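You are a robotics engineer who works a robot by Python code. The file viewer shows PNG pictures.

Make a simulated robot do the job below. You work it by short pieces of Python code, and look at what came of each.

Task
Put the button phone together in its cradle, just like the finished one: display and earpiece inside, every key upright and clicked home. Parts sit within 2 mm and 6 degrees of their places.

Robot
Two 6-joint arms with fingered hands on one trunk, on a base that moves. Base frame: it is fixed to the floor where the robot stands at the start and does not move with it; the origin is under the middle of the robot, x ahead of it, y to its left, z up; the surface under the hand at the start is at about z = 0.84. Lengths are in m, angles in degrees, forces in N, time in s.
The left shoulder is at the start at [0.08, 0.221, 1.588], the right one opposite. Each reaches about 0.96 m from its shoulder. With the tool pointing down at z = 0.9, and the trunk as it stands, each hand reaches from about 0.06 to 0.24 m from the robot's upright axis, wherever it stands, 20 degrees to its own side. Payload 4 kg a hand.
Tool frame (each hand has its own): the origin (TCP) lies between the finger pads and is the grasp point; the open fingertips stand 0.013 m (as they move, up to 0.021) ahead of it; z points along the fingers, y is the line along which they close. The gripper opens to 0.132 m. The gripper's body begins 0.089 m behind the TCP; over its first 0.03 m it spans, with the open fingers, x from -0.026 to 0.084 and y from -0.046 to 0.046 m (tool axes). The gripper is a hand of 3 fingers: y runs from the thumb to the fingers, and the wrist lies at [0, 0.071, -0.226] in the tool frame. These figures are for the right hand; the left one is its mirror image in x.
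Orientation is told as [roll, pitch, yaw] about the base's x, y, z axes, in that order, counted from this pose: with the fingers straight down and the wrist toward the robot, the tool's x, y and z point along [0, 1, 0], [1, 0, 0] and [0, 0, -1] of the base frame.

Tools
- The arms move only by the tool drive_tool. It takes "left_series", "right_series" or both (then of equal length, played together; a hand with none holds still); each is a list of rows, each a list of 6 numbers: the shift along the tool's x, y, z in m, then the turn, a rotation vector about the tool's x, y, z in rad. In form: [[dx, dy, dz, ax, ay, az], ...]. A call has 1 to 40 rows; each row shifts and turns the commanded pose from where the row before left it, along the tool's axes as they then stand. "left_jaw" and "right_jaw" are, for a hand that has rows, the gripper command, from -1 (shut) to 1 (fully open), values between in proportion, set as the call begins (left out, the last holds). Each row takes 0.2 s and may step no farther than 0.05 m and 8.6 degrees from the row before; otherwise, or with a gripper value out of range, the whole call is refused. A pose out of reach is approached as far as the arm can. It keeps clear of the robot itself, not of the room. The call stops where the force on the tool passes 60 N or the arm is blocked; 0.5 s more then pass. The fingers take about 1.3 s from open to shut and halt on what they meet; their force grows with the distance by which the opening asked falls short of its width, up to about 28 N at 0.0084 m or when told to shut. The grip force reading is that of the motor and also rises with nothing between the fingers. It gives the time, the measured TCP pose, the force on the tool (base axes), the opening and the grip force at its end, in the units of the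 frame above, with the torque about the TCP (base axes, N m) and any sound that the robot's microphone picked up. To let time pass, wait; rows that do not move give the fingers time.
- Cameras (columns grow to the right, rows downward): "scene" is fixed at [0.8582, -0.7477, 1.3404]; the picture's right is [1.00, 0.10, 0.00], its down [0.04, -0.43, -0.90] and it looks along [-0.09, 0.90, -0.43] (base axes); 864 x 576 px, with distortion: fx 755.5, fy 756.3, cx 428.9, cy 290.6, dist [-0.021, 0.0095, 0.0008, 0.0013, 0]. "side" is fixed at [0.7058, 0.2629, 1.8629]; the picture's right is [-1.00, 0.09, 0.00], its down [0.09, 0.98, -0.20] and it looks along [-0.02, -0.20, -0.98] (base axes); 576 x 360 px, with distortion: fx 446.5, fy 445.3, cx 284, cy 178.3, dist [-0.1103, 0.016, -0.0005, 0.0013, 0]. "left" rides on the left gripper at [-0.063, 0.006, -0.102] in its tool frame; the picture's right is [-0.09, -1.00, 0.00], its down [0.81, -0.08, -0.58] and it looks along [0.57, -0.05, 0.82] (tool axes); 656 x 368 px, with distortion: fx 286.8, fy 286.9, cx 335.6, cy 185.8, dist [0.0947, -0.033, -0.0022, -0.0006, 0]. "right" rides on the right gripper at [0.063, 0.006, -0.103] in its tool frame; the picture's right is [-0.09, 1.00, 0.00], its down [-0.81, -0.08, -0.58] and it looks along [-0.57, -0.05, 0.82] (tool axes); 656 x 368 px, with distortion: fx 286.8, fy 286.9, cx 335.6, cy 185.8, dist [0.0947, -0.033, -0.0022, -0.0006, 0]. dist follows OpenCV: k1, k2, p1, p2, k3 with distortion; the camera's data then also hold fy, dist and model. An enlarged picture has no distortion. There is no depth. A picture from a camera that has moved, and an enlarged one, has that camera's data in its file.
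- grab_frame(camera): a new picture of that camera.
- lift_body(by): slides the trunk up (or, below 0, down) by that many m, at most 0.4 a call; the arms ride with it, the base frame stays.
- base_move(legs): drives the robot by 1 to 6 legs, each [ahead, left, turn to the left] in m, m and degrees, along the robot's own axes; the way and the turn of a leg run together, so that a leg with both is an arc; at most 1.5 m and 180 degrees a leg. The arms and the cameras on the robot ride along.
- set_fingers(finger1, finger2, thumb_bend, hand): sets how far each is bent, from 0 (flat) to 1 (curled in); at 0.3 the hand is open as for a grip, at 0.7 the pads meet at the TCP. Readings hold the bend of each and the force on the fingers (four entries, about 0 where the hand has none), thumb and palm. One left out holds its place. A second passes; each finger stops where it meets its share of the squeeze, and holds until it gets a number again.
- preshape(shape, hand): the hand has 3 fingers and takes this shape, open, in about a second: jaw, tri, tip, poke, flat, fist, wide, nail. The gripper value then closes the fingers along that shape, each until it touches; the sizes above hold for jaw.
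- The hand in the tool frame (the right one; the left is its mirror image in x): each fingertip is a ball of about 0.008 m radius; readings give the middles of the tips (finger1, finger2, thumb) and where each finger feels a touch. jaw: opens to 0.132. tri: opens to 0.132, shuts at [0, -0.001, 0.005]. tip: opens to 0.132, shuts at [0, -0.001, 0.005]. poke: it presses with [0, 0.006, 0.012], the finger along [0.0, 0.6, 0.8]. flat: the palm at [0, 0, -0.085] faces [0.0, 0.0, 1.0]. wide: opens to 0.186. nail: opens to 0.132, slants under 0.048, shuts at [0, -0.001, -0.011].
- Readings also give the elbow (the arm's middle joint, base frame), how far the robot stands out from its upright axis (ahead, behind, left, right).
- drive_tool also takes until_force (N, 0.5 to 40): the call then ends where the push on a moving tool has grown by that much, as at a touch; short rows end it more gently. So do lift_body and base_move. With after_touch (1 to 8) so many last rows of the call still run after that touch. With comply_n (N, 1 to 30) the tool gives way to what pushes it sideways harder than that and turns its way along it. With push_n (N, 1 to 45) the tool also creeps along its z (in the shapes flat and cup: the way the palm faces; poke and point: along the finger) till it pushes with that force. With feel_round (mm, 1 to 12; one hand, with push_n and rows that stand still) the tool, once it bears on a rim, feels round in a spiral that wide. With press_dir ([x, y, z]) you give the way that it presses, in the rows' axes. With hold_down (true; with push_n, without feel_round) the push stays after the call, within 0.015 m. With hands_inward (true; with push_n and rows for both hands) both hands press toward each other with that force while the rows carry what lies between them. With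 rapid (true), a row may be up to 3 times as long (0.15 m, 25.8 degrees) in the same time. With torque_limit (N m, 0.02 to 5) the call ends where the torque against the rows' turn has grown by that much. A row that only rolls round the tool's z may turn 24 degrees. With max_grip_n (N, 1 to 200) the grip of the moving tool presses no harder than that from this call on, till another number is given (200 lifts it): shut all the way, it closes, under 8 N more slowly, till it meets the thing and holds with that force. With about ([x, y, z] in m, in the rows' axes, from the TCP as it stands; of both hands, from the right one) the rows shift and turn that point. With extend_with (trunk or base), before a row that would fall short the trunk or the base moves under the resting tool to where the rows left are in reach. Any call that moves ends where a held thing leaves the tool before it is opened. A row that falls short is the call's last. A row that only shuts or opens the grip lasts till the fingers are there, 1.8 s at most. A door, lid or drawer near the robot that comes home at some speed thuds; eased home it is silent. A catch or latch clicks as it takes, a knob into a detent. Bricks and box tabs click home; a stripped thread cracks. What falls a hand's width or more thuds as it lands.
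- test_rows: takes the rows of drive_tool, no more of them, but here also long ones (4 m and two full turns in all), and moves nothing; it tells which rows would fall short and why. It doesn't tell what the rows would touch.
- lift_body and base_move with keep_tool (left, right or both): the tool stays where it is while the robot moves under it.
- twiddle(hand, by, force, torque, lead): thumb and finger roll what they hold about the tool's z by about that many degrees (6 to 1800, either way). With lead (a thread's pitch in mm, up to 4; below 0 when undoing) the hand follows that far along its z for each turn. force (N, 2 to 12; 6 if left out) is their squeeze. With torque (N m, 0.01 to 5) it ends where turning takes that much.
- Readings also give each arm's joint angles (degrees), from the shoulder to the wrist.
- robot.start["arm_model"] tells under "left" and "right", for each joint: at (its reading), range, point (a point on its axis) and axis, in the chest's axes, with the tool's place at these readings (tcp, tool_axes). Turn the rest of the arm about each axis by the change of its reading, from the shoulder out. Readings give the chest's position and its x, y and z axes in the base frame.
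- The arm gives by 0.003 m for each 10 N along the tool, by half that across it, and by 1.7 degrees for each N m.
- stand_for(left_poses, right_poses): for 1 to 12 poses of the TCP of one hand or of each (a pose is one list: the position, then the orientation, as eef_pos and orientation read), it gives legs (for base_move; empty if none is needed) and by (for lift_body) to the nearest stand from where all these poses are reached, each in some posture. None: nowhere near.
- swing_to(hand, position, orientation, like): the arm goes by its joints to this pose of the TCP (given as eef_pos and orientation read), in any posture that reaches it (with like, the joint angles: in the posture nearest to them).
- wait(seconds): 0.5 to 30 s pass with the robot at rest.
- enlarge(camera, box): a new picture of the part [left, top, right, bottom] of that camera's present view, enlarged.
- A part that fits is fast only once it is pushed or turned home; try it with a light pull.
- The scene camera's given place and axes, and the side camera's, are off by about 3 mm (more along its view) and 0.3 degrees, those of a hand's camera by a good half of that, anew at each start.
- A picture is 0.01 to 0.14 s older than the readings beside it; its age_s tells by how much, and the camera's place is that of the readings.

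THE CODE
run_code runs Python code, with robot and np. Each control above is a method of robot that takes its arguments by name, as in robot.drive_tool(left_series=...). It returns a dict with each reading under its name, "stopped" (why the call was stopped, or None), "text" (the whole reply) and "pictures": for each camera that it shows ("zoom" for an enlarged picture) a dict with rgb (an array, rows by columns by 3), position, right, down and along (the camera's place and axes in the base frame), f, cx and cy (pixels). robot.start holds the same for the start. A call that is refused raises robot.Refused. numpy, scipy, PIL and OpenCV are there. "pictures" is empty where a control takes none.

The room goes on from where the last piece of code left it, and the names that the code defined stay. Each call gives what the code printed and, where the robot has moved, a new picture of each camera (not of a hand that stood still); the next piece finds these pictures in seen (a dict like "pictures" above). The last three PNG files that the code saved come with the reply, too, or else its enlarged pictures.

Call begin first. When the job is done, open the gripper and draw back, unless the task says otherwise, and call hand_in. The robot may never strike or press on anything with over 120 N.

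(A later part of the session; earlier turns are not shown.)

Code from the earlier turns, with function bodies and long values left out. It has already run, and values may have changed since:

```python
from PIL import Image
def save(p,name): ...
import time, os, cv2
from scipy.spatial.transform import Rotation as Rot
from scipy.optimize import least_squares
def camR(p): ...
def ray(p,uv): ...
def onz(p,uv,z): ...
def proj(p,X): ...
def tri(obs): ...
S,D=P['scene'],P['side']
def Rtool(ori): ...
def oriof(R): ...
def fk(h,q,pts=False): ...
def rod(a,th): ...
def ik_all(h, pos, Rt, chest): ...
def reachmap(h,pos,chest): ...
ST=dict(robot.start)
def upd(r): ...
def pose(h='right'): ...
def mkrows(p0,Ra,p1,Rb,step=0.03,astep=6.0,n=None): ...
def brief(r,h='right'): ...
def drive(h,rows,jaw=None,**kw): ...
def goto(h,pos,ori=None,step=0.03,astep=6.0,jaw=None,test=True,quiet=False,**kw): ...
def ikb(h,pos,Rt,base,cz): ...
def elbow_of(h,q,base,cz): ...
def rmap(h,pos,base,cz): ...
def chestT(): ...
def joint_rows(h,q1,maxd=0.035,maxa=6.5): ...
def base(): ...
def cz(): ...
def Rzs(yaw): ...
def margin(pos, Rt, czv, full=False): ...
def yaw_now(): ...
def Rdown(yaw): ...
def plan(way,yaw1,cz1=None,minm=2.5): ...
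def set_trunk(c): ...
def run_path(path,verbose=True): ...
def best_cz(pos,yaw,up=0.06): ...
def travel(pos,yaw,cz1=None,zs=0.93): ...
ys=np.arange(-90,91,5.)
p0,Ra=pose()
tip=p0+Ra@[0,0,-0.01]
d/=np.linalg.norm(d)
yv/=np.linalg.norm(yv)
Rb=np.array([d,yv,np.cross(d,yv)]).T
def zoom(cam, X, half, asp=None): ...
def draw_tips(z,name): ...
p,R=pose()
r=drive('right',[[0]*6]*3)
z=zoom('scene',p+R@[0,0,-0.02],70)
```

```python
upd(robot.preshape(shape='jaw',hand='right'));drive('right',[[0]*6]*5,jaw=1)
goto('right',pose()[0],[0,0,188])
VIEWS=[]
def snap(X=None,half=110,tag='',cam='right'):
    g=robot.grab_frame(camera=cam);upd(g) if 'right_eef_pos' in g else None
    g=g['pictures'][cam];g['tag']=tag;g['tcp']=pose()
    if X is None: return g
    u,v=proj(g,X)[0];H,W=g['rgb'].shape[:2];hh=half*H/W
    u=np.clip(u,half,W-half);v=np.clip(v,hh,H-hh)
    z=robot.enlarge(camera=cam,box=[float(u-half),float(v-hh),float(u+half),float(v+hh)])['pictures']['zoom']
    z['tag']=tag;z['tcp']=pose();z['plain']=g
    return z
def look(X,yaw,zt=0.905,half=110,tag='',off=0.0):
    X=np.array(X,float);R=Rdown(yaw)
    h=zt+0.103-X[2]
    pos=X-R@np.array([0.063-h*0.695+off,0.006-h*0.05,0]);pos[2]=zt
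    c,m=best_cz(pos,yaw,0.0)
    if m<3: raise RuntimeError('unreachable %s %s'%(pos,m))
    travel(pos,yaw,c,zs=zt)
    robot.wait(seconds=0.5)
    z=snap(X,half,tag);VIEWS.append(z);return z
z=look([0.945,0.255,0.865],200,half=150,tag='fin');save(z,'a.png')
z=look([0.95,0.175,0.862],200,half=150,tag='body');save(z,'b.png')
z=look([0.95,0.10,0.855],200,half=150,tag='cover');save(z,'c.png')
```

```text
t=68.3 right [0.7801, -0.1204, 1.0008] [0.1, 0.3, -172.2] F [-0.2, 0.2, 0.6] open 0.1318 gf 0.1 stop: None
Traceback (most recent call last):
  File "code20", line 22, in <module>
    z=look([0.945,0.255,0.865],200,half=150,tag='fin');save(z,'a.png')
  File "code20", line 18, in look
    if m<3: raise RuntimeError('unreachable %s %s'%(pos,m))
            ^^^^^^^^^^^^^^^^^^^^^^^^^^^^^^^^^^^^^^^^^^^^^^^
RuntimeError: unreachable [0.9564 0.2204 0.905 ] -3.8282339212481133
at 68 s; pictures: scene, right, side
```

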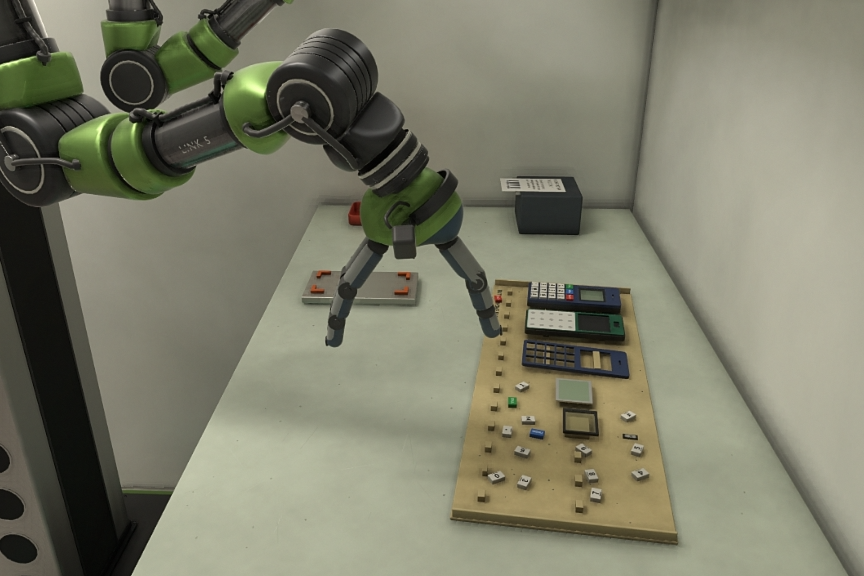

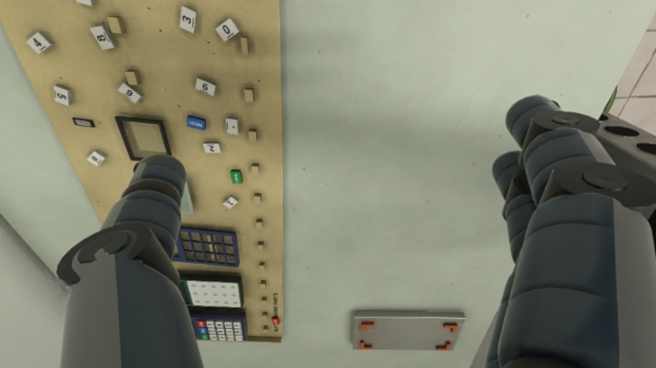

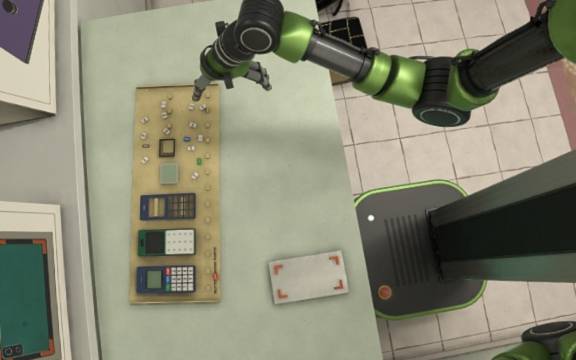

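```python
z=look([0.945,0.255,0.865],215,half=150,tag='fin');save(z,'a.png')
z=look([0.95,0.175,0.862],215,half=150,tag='body');save(z,'b.png')
z=look([0.95,0.10,0.855],215,half=150,tag='cover');save(z,'c.png')
```

```text
['1 rows', 'trunk 1.44', '16 rows'] [0.9625, 0.2269, 0.9053] [0.2, 0.0, -145.0] [-12.9, 41.8, 0.0, 45.9, 15.3, -50.0, 155.5]
['4 rows'] [0.9739, 0.1407, 0.9049] [0.1, 0.1, -144.9] [-4.9, 39.6, 0.0, 49.8, 20.7, -54.1, 146.5]
['4 rows'] [0.9709, 0.0653, 0.9063] [0.2, 0.1, -144.9] [2.2, 37.6, 0.0, 53.4, 24.7, -58.3, 139.3]
at 79 s; pictures: scene, right, left, side, a.png, b.png, c.png
```

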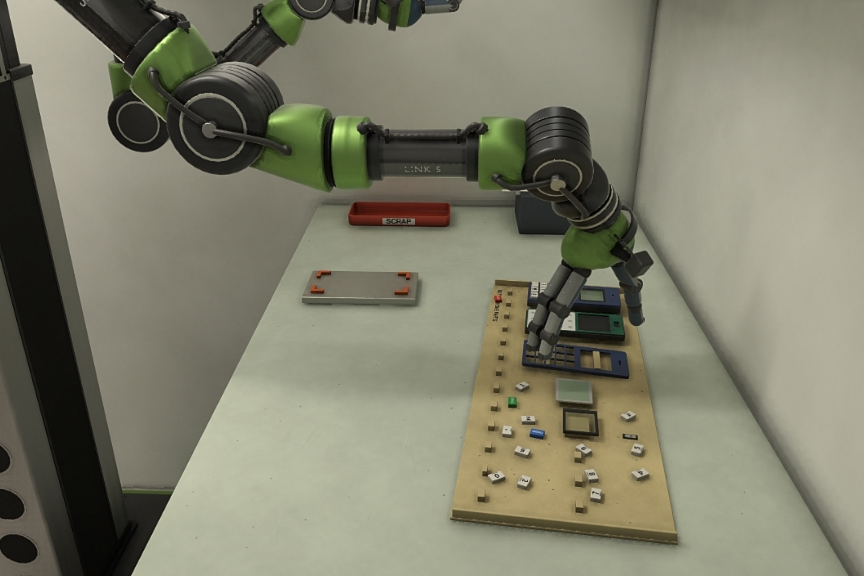

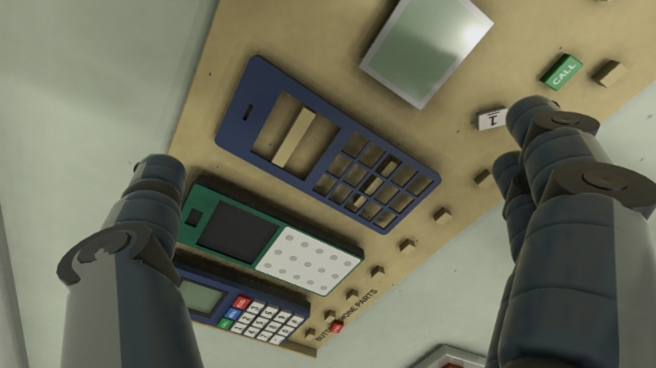

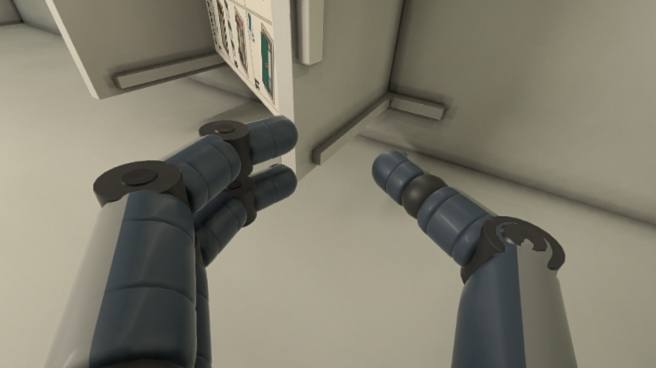

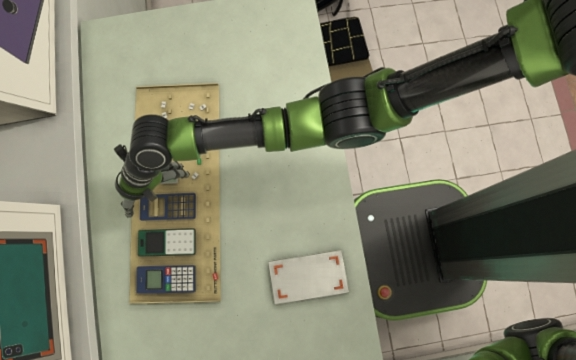

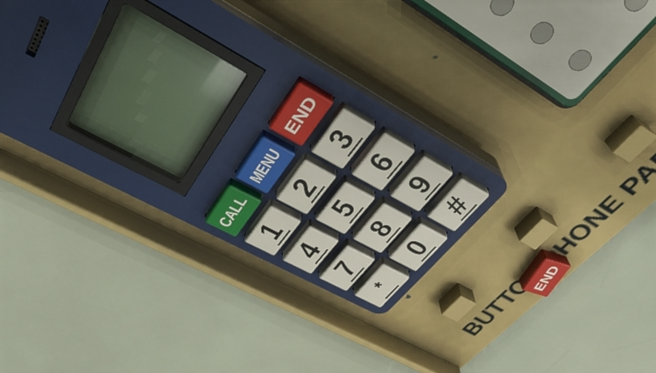

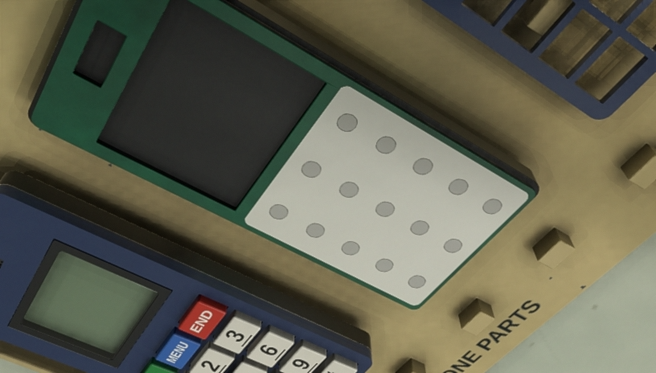

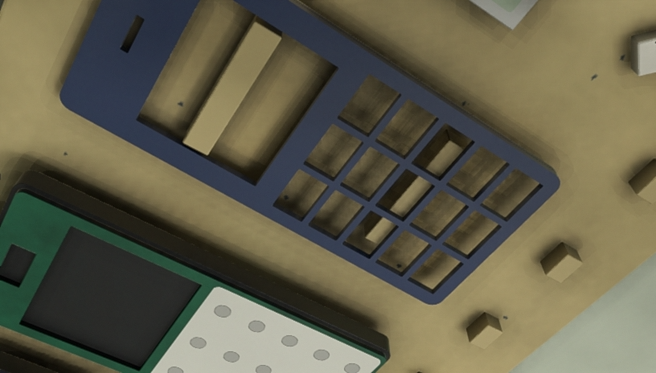

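```python
def more(X,half,tag):
    z=snap(X,half,tag);VIEWS.append(z);return z
def multi(X,yaw,zt=0.905):
    z=look(X,yaw,zt,half=75,tag='domes')
    more([0.99,0.178,0.862],85,'bodytop');more([0.92,0.095,0.855],85,'grid');more([0.99,0.10,0.85],85,'win');more([0.92,0.25,0.87],85,'finkeys')
    return z
ims=[]
for X,yaw in [([0.922,0.172,0.863],212),([0.922,0.15,0.863],245),([0.935,0.172,0.863],275),([0.935,0.172,0.863],300)]:
    try: ims.append(multi(X,yaw)['rgb'])
    except RuntimeError as e: print(e)
def sheet(ims,name,cols=2):
    ims=[i['rgb'] if isinstance(i,dict) else i for i in ims]
    H=max(i.shape[0] for i in ims);W=max(i.shape[1] for i in ims);rows=(len(ims)+cols-1)//cols
    o=np.zeros((H*rows,W*cols,3),np.uint8)
    for k,i in enumerate(ims): o[k//cols*H:k//cols*H+i.shape[0],k%cols*W:k%cols*W+i.shape[1]]=i
    Image.fromarray(o).save(name)
sheet(ims,'a.png');sheet(VIEWS[-9:-5],'b.png')
```

```text
['4 rows'] [0.9437, 0.1373, 0.9042] [-0.5, -0.4, -148.3] [-5.2, 33.2, 0.0, 60.9, 17.4, -57.9, 152.8]
['7 rows'] [0.9545, 0.1328, 0.9048] [0.3, -0.1, -115.0] [-1.9, 40.8, 0.0, 47.6, 36.1, -69.4, 112.9]
['trunk 1.30', '6 rows'] [0.9741, 0.1734, 0.9072] [-0.1, 0.0, -84.9] [-4.3, 55.4, 0.0, 43.7, 40.1, -95.1, 97.9]
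['trunk 1.21', '5 rows'] [0.9697, 0.1895, 0.9044] [0.1, 0.4, -59.9] [-5.9, 67.4, 0.0, 34.0, 40.8, -111.8, 81.5]
at 92 s; pictures: scene, right, left, side, a.png, b.png
```

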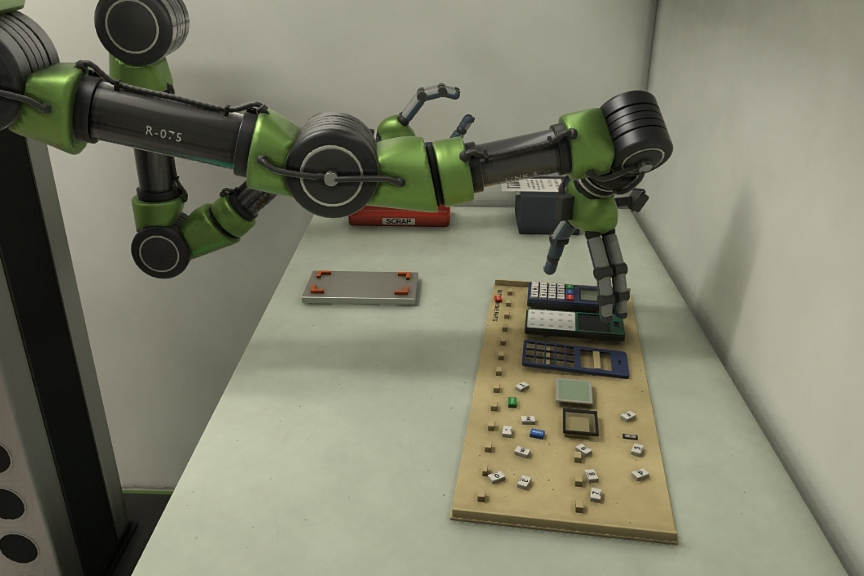

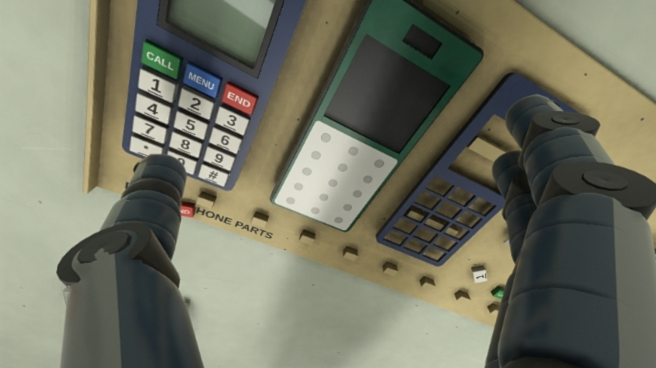

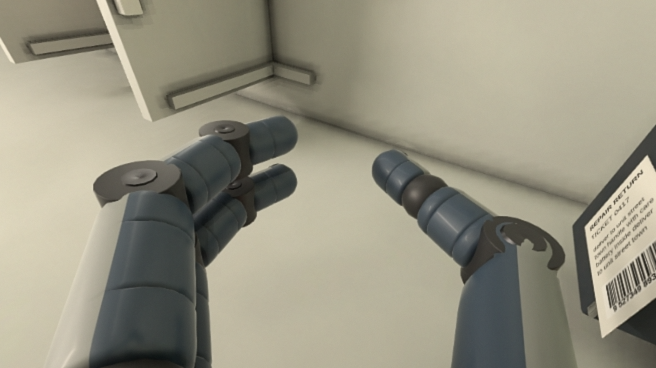

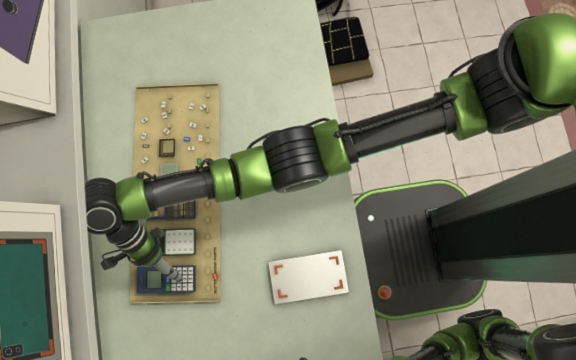

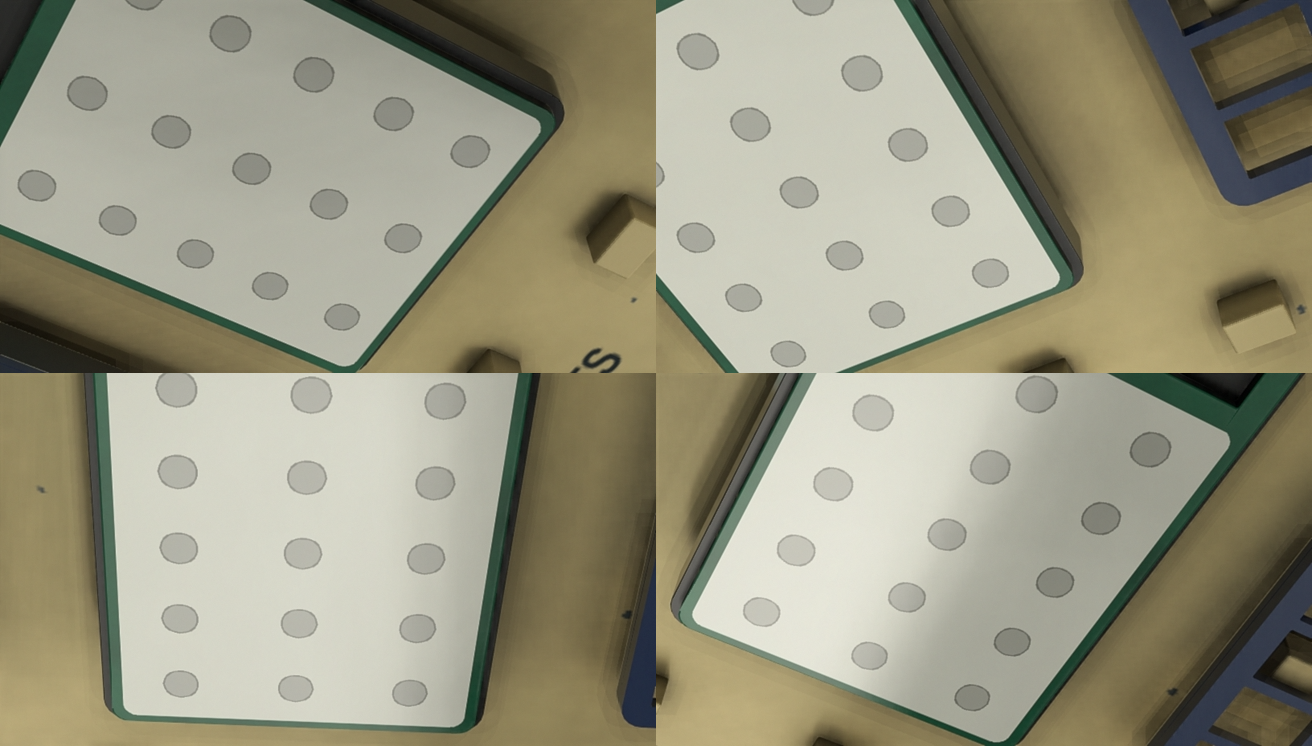

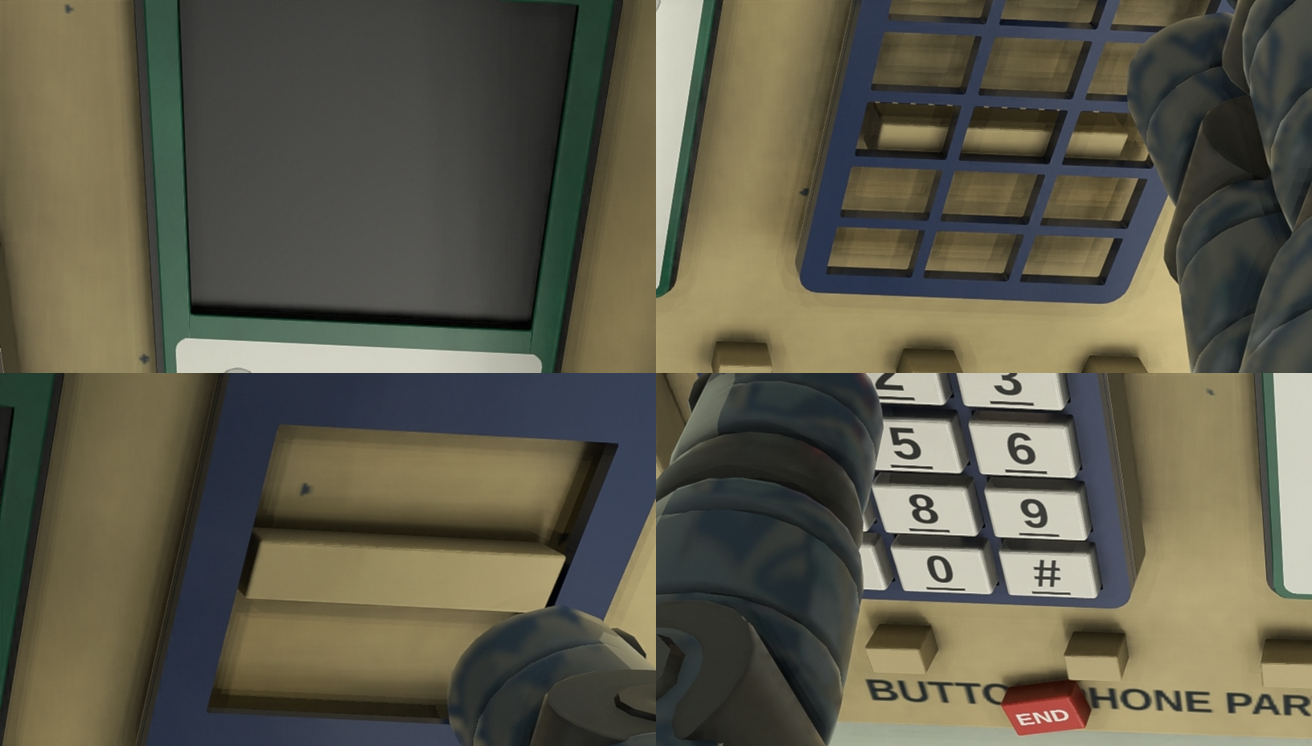

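```python
n0=len(VIEWS)
def tiles(tag):
    # four 2.7x tiles covering the part of the view between the fingers
    g=snap();out=[]
    for box in([170,0,400,129],[300,0,530,129],[170,115,400,244],[300,115,530,244],[200,225,430,354]):
        z=robot.enlarge(camera='right',box=box)['pictures']['zoom'];z['tag']=tag;z['tcp']=pose();z['plain']=g;VIEWS.append(z);out.append(z)
    return g
ims=[]
for X,yaw in [([0.955,0.0,0.845],255),([0.91,-0.03,0.845],270),([0.91,-0.12,0.845],270),([0.975,-0.11,0.845],235),([0.985,-0.04,0.845],215),([0.90,-0.06,0.845],195)]:
    try:
        look(X,yaw,0.895,half=115,tag='keys');ims.append(tiles('keys'))
    except RuntimeError as e: print(e)
sheet(ims,'a.png')
```

```text
['9 rows'] [0.9952, -0.0133, 0.895] [0.1, 0.0, -104.6] [11.4, 57.9, 0.0, 51.8, 40.4, -100.6, 107.8]
['1 rows', 'trunk 1.33', '2 rows'] [0.9521, -0.0315, 0.8951] [0.4, -0.2, -90.1] [13.4, 48.5, 0.0, 49.4, 40.3, -101.9, 87.3]
['3 rows', 'trunk 1.31', '1 rows'] [0.9534, -0.1213, 0.8935] [0.1, -0.2, -89.7] [20.9, 55.0, 0.0, 40.2, 39.4, -105.1, 79.5]
['5 rows', 'trunk 1.21', '2 rows'] [1.0073, -0.1378, 0.8958] [0.0, 0.0, -124.9] [20.9, 61.3, 0.0, 44.9, 37.8, -91.4, 113.6]
['4 rows'] [1.009, -0.0743, 0.8936] [0.0, 0.3, -145.2] [14.7, 53.2, 0.0, 60.7, 27.9, -83.9, 138.7]
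['trunk 1.26', '6 rows'] [0.9081, -0.104, 0.8958] [0.3, -0.1, -165.1] [17.5, 33.8, 0.0, 90.1, 17.9, -87.6, 156.1]
at 115 s; pictures: scene, right, left, side, a.png
```

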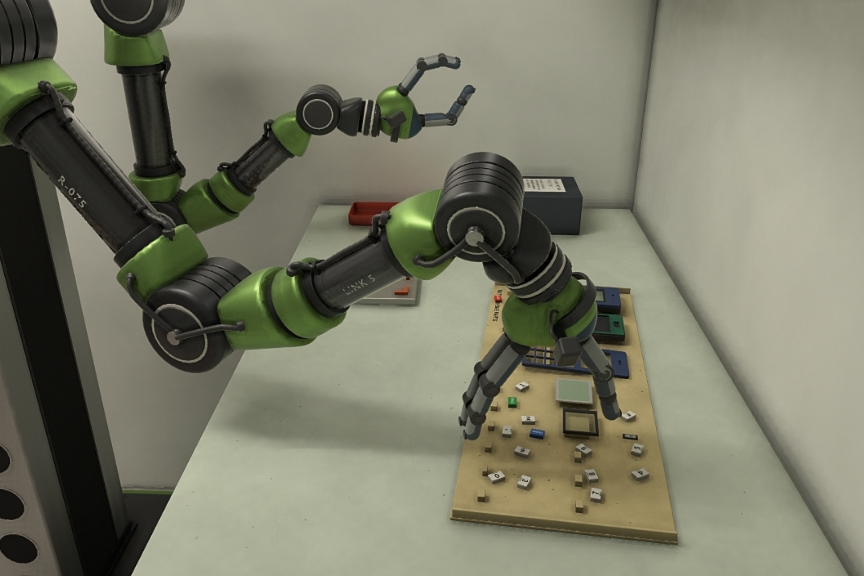

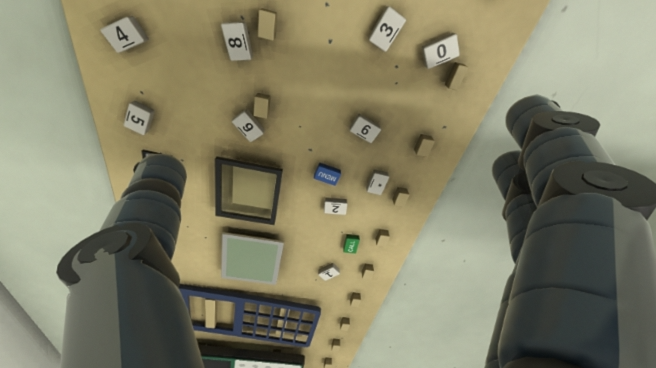

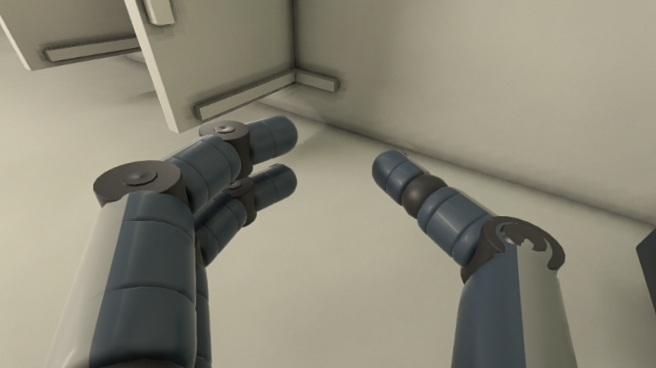

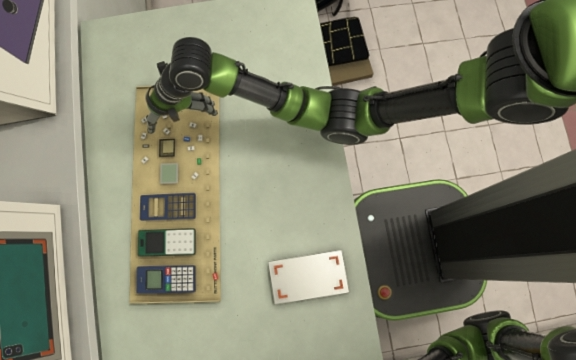

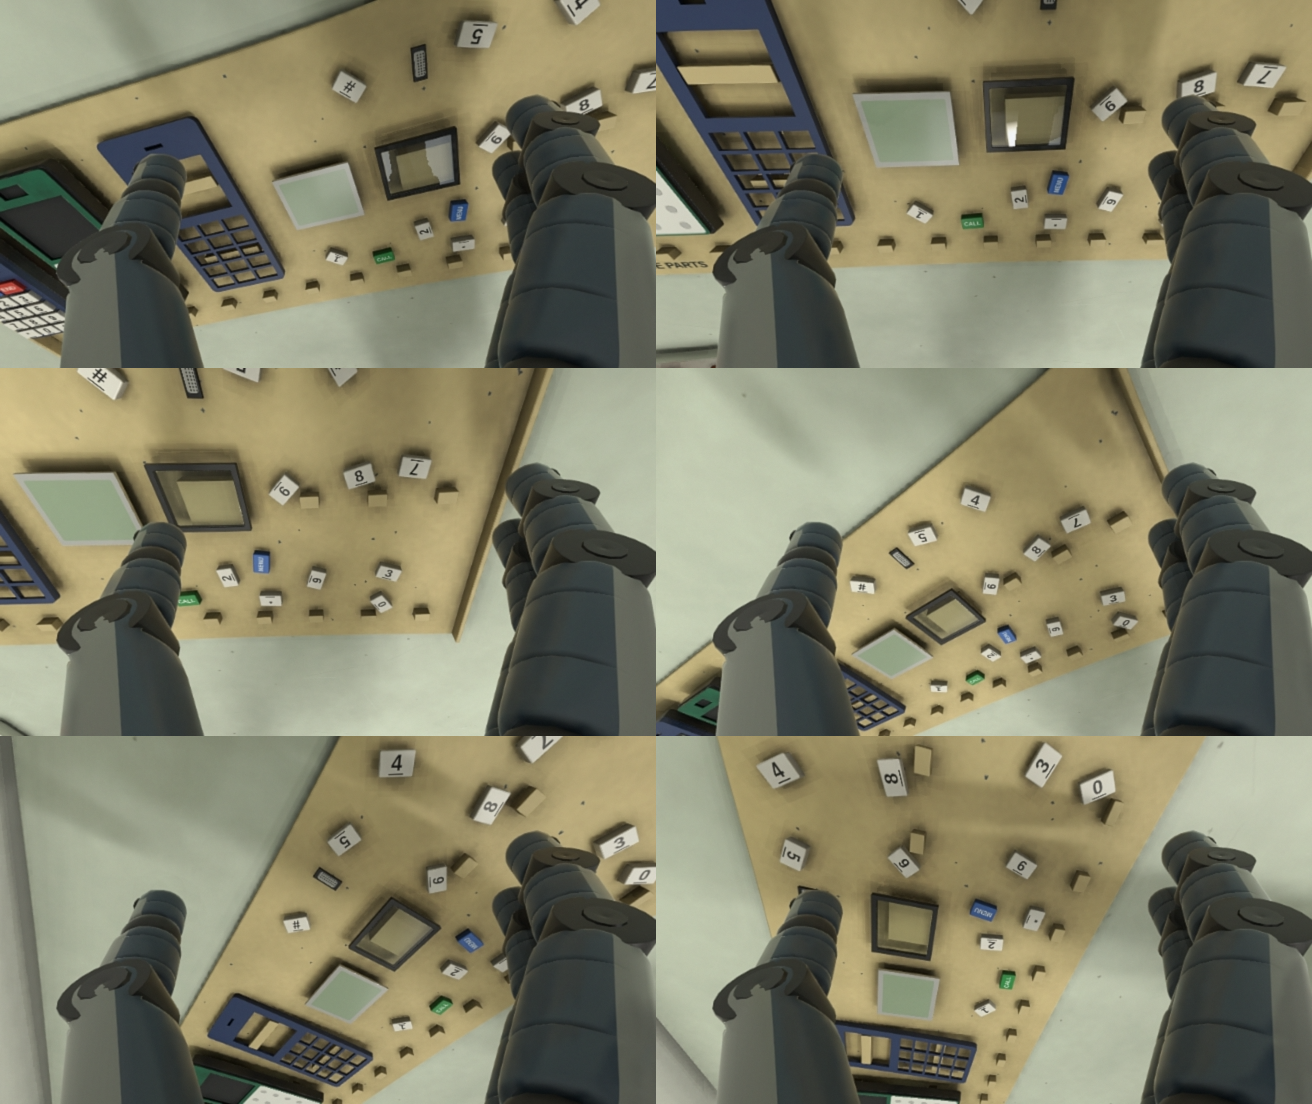

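```python
ims=[]
for X,yaw in [([0.922,0.172,0.863],178),([0.922,0.172,0.863],140),([0.93,0.172,0.863],95),([0.96,0.10,0.863],93)]:
    try: ims.append(multi(X,yaw)['plain'])
    except RuntimeError as e: print(e)
for X,yaw in [([0.97,0.0,0.845],95),([0.91,-0.03,0.845],95),([0.92,-0.12,0.845],95),([0.99,-0.11,0.845],120)]:
    try:
        look(X,yaw,0.895,half=115,tag='keys');ims.append(tiles('keys'))
    except RuntimeError as e: print(e)
sheet(ims,'a.png')
```

```text
['trunk 1.53', '63 rows'] [0.917, 0.1353, 0.9059] [0.4, 0.0, 178.4] [-9.8, 29.7, 0.0, 51.4, -14.4, -42.8, -158.0]
['7 rows'] [0.8964, 0.1436, 0.9041] [-0.2, 0.0, 139.9] [-14.9, 32.0, 0.0, 47.3, -38.3, -61.6, -107.9]
['trunk 1.45', '9 rows'] [0.8921, 0.1696, 0.9034] [-0.2, 0.0, 95.0] [-18.1, 42.6, 0.0, 42.3, -38.3, -96.4, -73.6]
['trunk 1.43', '5 rows'] [0.9223, 0.0985, 0.9062] [0.2, -0.2, 93.1] [-11.0, 44.0, 0.0, 43.6, -39.0, -95.5, -79.6]
['5 rows'] [0.9265, -0.0017, 0.8959] [0.1, 0.0, 95.0] [-1.9, 40.1, 0.0, 48.7, -40.1, -89.4, -88.7]
['3 rows'] [0.8665, -0.0314, 0.8941] [0.1, 0.0, 95.0] [0.5, 27.5, 0.0, 69.8, -40.2, -94.3, -96.1]
['5 rows'] [0.8796, -0.1206, 0.8952] [0.1, 0.0, 95.0] [9.8, 30.1, 0.0, 65.9, -39.2, -87.4, -102.4]
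['5 rows'] [0.9494, -0.1334, 0.8951] [-0.3, 0.3, 119.6] [11.2, 38.9, 0.0, 50.9, -34.0, -66.5, -119.8]
at 153 s; pictures: scene, right, left, side, a.png
```

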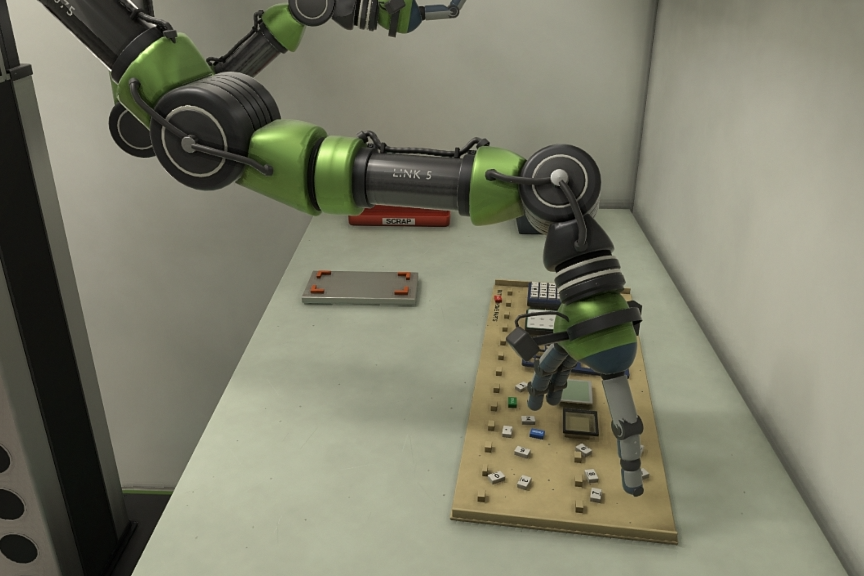

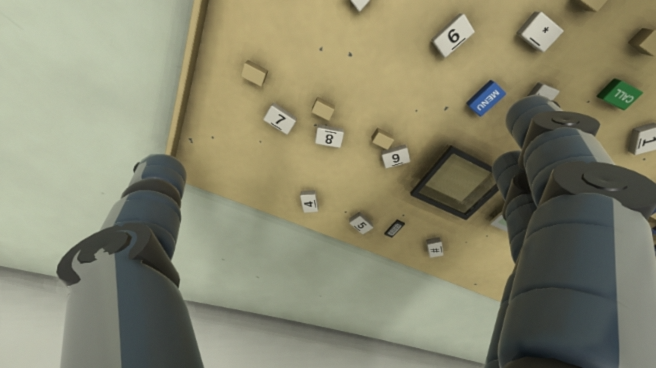

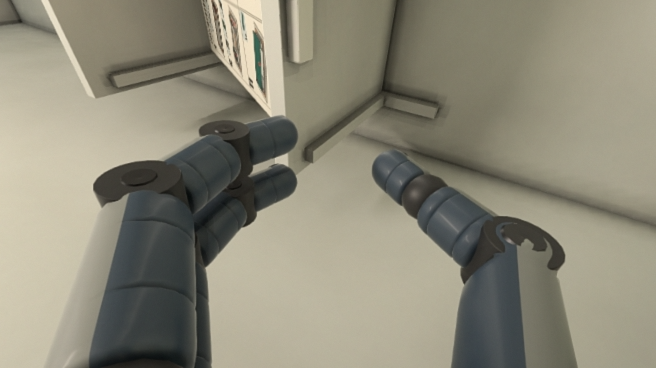

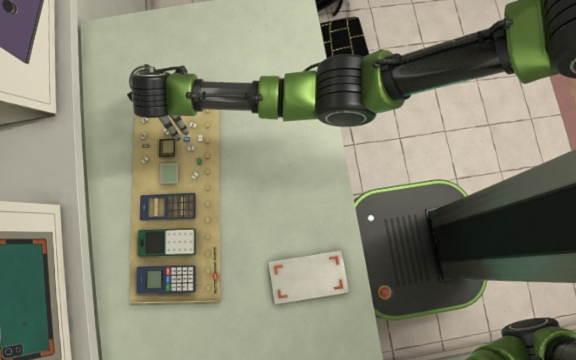

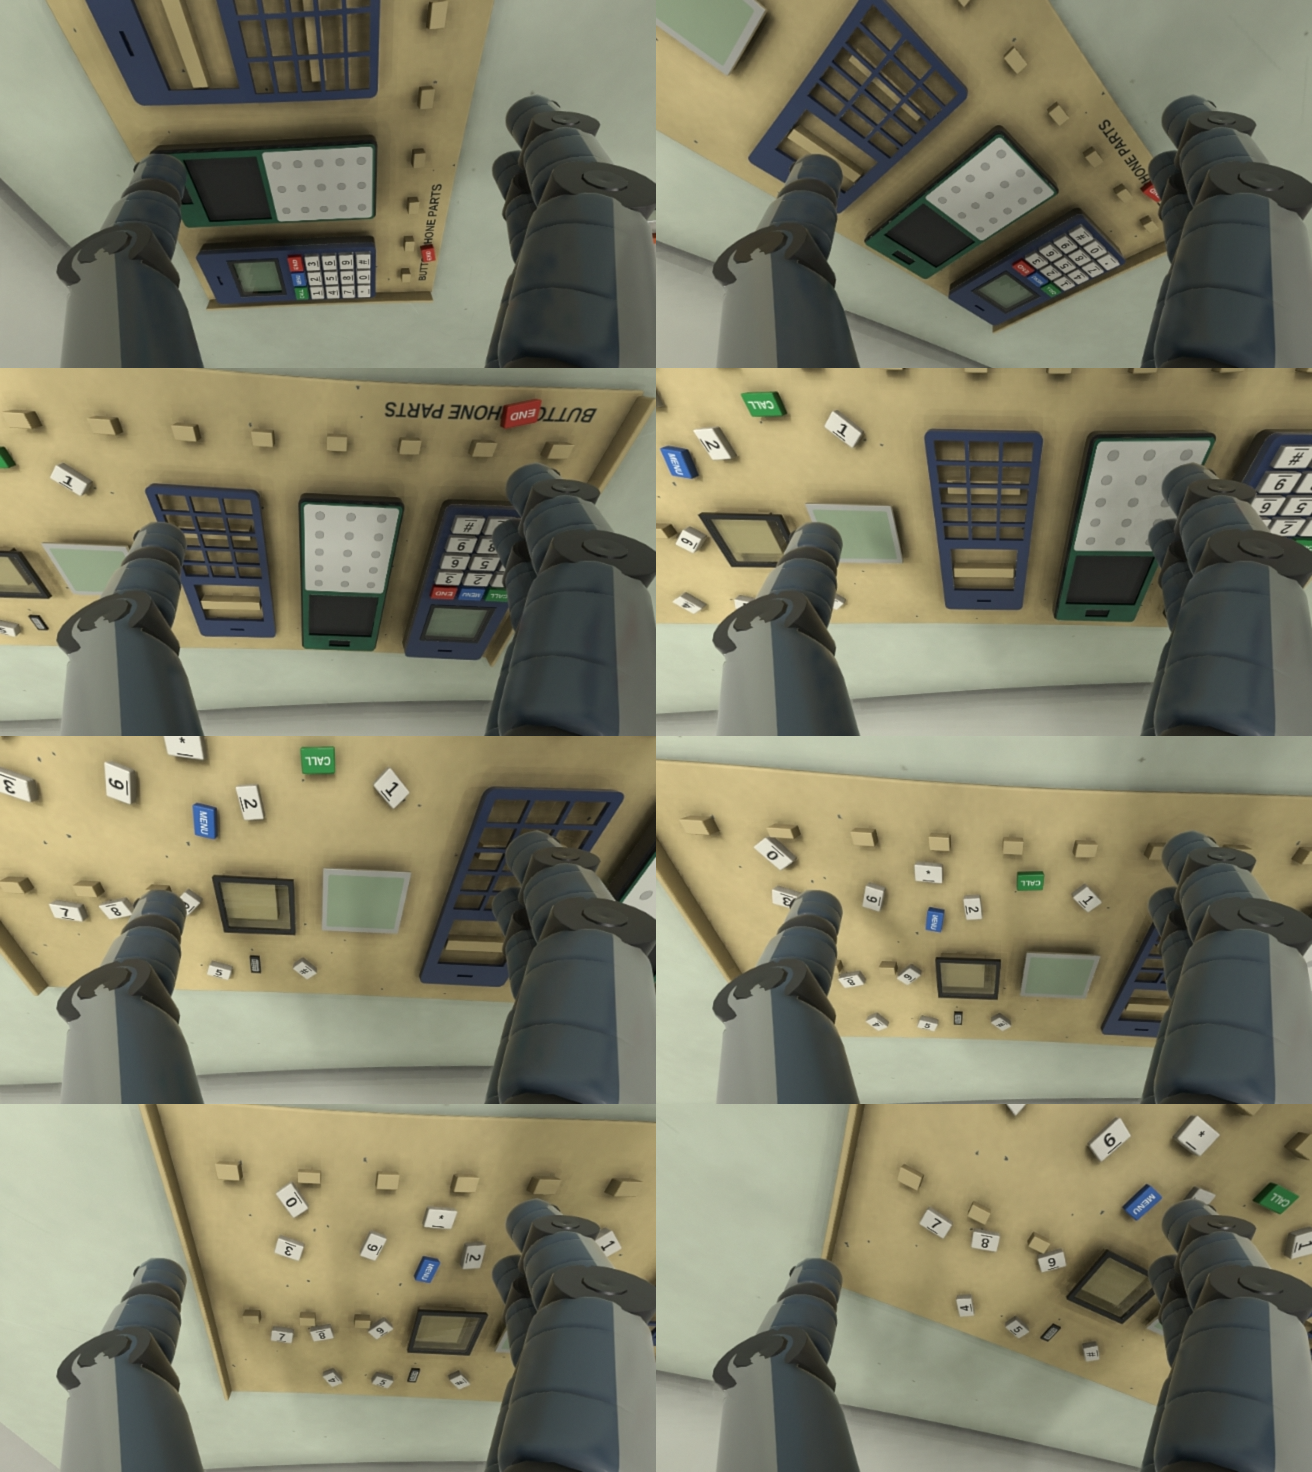

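```python
import pickle
from scipy import ndimage as ndi
def blobs(p):
    g=cv2.cvtColor(p['rgb'],cv2.COLOR_RGB2GRAY).astype(np.float32)
    k=int(p['f']*0.006/0.16*1.6)|1
    bg=cv2.morphologyEx(cv2.GaussianBlur(g,(0,0),1),cv2.MORPH_CLOSE,cv2.getStructuringElement(cv2.MORPH_ELLIPSE,(k,k)))
    m=((cv2.GaussianBlur(g,(0,0),0.7)/bg)<0.90).astype(np.uint8)
    cs,_=cv2.findContours(m,cv2.RETR_EXTERNAL,cv2.CHAIN_APPROX_NONE);out=[]
    cs,_=cv2.findContours(m,cv2.RETR_LIST,cv2.CHAIN_APPROX_NONE)
    for c in cs:
        if len(c)<25: continue
        (u,v),(a,b),t=cv2.fitEllipse(c);A=cv2.contourArea(c)
        if abs(A/(np.pi*a*b/4)-1)>0.03 or min(a,b)/max(a,b)<0.55: continue
        X=onz(p,(u,v),0.862);dia=max(a,b)/p['f']*((X-p['position'])@p['along'])
        if 0.004<dia<0.0068 and bg[int(v),int(u)]>110 and c[:,0].min()>1 and c[:,0,0].max()<g.shape[1]-2 and c[:,0,1].max()<g.shape[0]-2: out.append((u,v,X,dia))
    return out
DV=[v for v in VIEWS if v['tag'] in('domes','body')]
allp=[]
for i,v in enumerate(DV):
    b=blobs(v);v['blobs']=b;print(i,len(b),np.mean([x[3] for x in b]))
    allp+=[(x[2][0],x[2][1],i) for x in b]
allp=np.array(allp)
import matplotlib;matplotlib.use('Agg');import matplotlib.pyplot as plt
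plt.figure(figsize=(8,7));plt.scatter(allp[:,0],allp[:,1],c=allp[:,2],cmap='tab10',s=12);plt.axis('equal');plt.grid();plt.savefig('a.png');plt.close()
v=DV[1];p,R=v['tcp'];print(R.T@(v['position']-p),R.T@camR(v))
v=DV[5];p,R=v['tcp'];print(R.T@(v['position']-p),R.T@camR(v))
```

```text
0 15 0.005427357050334877
1 14 0.005472164210126131
2 12 0.005460210698517387
3 14 0.005385013803726265
4 14 0.0054279958402146345
5 15 0.005439930935271114
6 14 0.005451398144875068
7 15 0.005437753888819879
numpy/_core/fromnumeric.py:3860: RuntimeWarning: Mean of empty slice.
  return _methods._mean(a, axis=axis, dtype=dtype,
numpy/_core/_methods.py:144: RuntimeWarning: invalid value encountered in scalar divide
  ret = ret.dtype.type(ret / rcount)
8 0 nan
Traceback (most recent call last):
  File "code25", line 23, in <module>
    import matplotlib;matplotlib.use('Agg');import matplotlib.pyplot as plt
    ^^^^^^^^^^^^^^^^^
ModuleNotFoundError: No module named 'matplotlib'
at 153 s; pictures: none, as the robot has not moved
```

```python
DV=DV[:8]
for i in(1,5):
    v=DV[i];p,R=v['tcp'];print(R.T@(v['position']-p),'\n',R.T@camR(v))
print(np.array([x[2] for x in DV[0]['blobs']]))
```

```text
[ 0.0618  0.0062 -0.1034] 
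 [[-0.0918 -0.8139 -0.5736]
 [ 0.9958 -0.0745 -0.0536]
 [ 0.0009 -0.5761  0.8174]]
[ 0.0623  0.004  -0.1014] 
 [[-0.0923 -0.8119 -0.5764]
 [ 0.9957 -0.0729 -0.0569]
 [ 0.0042 -0.5792  0.8152]]
[[0.9079 0.1927 0.862 ]
 [0.9204 0.192  0.862 ]
 [0.9329 0.1913 0.862 ]
 [0.9069 0.1753 0.862 ]
 [0.9454 0.1905 0.862 ]
 [0.9194 0.1745 0.862 ]
 [0.958  0.1898 0.862 ]
 [0.9319 0.1738 0.862 ]
 [0.9059 0.1578 0.862 ]
 [0.9445 0.1731 0.862 ]
 [0.9185 0.1571 0.862 ]
 [0.957  0.1723 0.862 ]
 [0.931  0.1564 0.862 ]
 [0.9435 0.1556 0.862 ]
 [0.956  0.1549 0.862 ]]
at 153 s; pictures: none, as the robot has not moved
```

```python
def grid_pts(g):
    x,y,z,a,px,py,rx,ry=g
    R=Rot.from_euler('xyz',[rx,ry,a],degrees=True).as_matrix()
    L=np.array([[(i-2)*px,(j-1)*py,0] for i in range(5) for j in range(3)])
    return L@R.T+[x,y,z]
g0=[0.932,0.1738,0.862,-3.2,0.0125,0.0175,0,0]
for v in DV:
    G=grid_pts(g0);B=np.array([b[2] for b in v['blobs']])
    v['idx']=[int(np.argmin(np.linalg.norm(G-b,axis=1))) for b in B];v['uv']=np.array([b[:2] for b in v['blobs']])
    print(np.round((B-G[v['idx']]).mean(0)*1000,2),np.round((B-G[v['idx']]).std(0)*1000,2))
def fixcam(p,c):
    R=camR(p);R2=R@Rot.from_rotvec(c[3:6]).as_matrix();q=dict(p)
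    q['position']=np.array(p['position'])+R@c[:3];q['right'],q['down'],q['along']=R2.T;return q
def res(x):
    G=grid_pts(x[:8]);c=x[8:14];o=[]
    for k,v in enumerate(DV):
        e=x[14+6*k:20+6*k]
        o.append(((proj(fixcam(fixcam(v,c),e),G[v['idx']])-v['uv'])/0.3).ravel())
        o.append(e/np.array([3e-4]*3+[1.5e-3]*3))
    o.append(c/np.array([2e-3]*3+[3.5e-3]*3))
    return np.concatenate(o)
x0=np.r_[g0,np.zeros(6+6*len(DV))]
s=least_squares(res,x0,x_scale=np.r_[[1e-3]*3,1,1e-3,1e-3,1,1,[1e-3]*(6+6*len(DV))]);x=s.x
cov=np.linalg.inv(s.jac.T@s.jac);sd=np.sqrt(np.diag(cov))
print('grid',x[:8]*[1e3,1e3,1e3,1,1e3,1e3,1,1],sd[:8]*[1e3,1e3,1e3,1,1e3,1e3,1,1]);print('mount',x[8:14]*1000,sd[8:14]*1000)
print((x[14:].reshape(-1,6)*1000).round(2));print(np.sqrt(np.mean(s.fun**2)))
CAL=x[8:14].copy();GRID=x[:8].copy()
r=upd(robot.wait(seconds=0.5));g=robot.grab_frame(camera='right');print(g.keys());p,R=pose();v=g['pictures']['right'];print(R.T@(v['position']-p),'\n',R.T@camR(v))
r=upd(robot.wait(seconds=0.5));brief(r);r=upd(robot.wait(seconds=0.5));brief(r)
```

```text
[-0.06 -0.    0.  ] [0.05 0.05 0.  ]
[0.7  0.82 0.  ] [0.06 0.05 0.  ]
[ 1.58 -0.61  0.  ] [0.05 0.11 0.  ]
[3.37 1.79 0.  ] [0.14 0.16 0.  ]
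[4.02 4.47 0.  ] [0.06 0.07 0.  ]
[1.18 1.22 0.  ] [0.09 0.07 0.  ]
[-1.42  1.19  0.  ] [0.08 0.07 0.  ]
[-1.39  3.16  0.  ] [0.11 0.14 0.  ]
grid [932.939  176.482  859.8911  -3.2765  12.6349  17.6575  -0.0297   0.0289] [0.1546 0.1625 2.4654 0.1902 0.122  0.1704 0.0584 0.0512]
mount [-0.2563  1.0309  0.3545  2.2176 -3.0468 -0.2415] [0.3711 1.4142 1.7211 0.9134 2.0062 2.7348]
[[-0.94 -0.2   0.26  0.97 -3.39 -0.87]
 [-0.09 -0.29  0.64  1.51 -0.48 -0.02]
 [-0.88  0.01 -0.11  0.32 -2.47 -1.11]
 [ 0.07 -0.01 -0.7  -1.01 -0.62  0.77]
 [ 0.69  0.72  0.8  -2.    2.7   0.77]
 [ 0.91 -0.49 -0.58  1.05  2.52  1.18]
 [ 0.07  0.21  0.23 -0.44  0.95 -0.54]
 [ 0.15  0.07 -0.53  0.01  0.23 -0.23]]
0.6079851867380669
dict_keys(['stopped', 'text', 'taken', 'pictures'])
[ 0.0622  0.0072 -0.1021] 
 [[-0.0929 -0.8149 -0.5721]
 [ 0.9957 -0.077  -0.052 ]
 [-0.0017 -0.5744  0.8185]]
t=154.0 right [0.9497, -0.1333, 0.8951] [-0.3, 0.3, 120.2] F [-0.3, 0.1, 0.6] open 0.1318 gf 0.0 stop: None
t=154.5 right [0.9497, -0.1334, 0.8952] [-0.3, 0.3, 120.2] F [0.2, -0.4, -1.4] open 0.1318 gf 0.1 stop: None
at 154 s; pictures: scene, side
```

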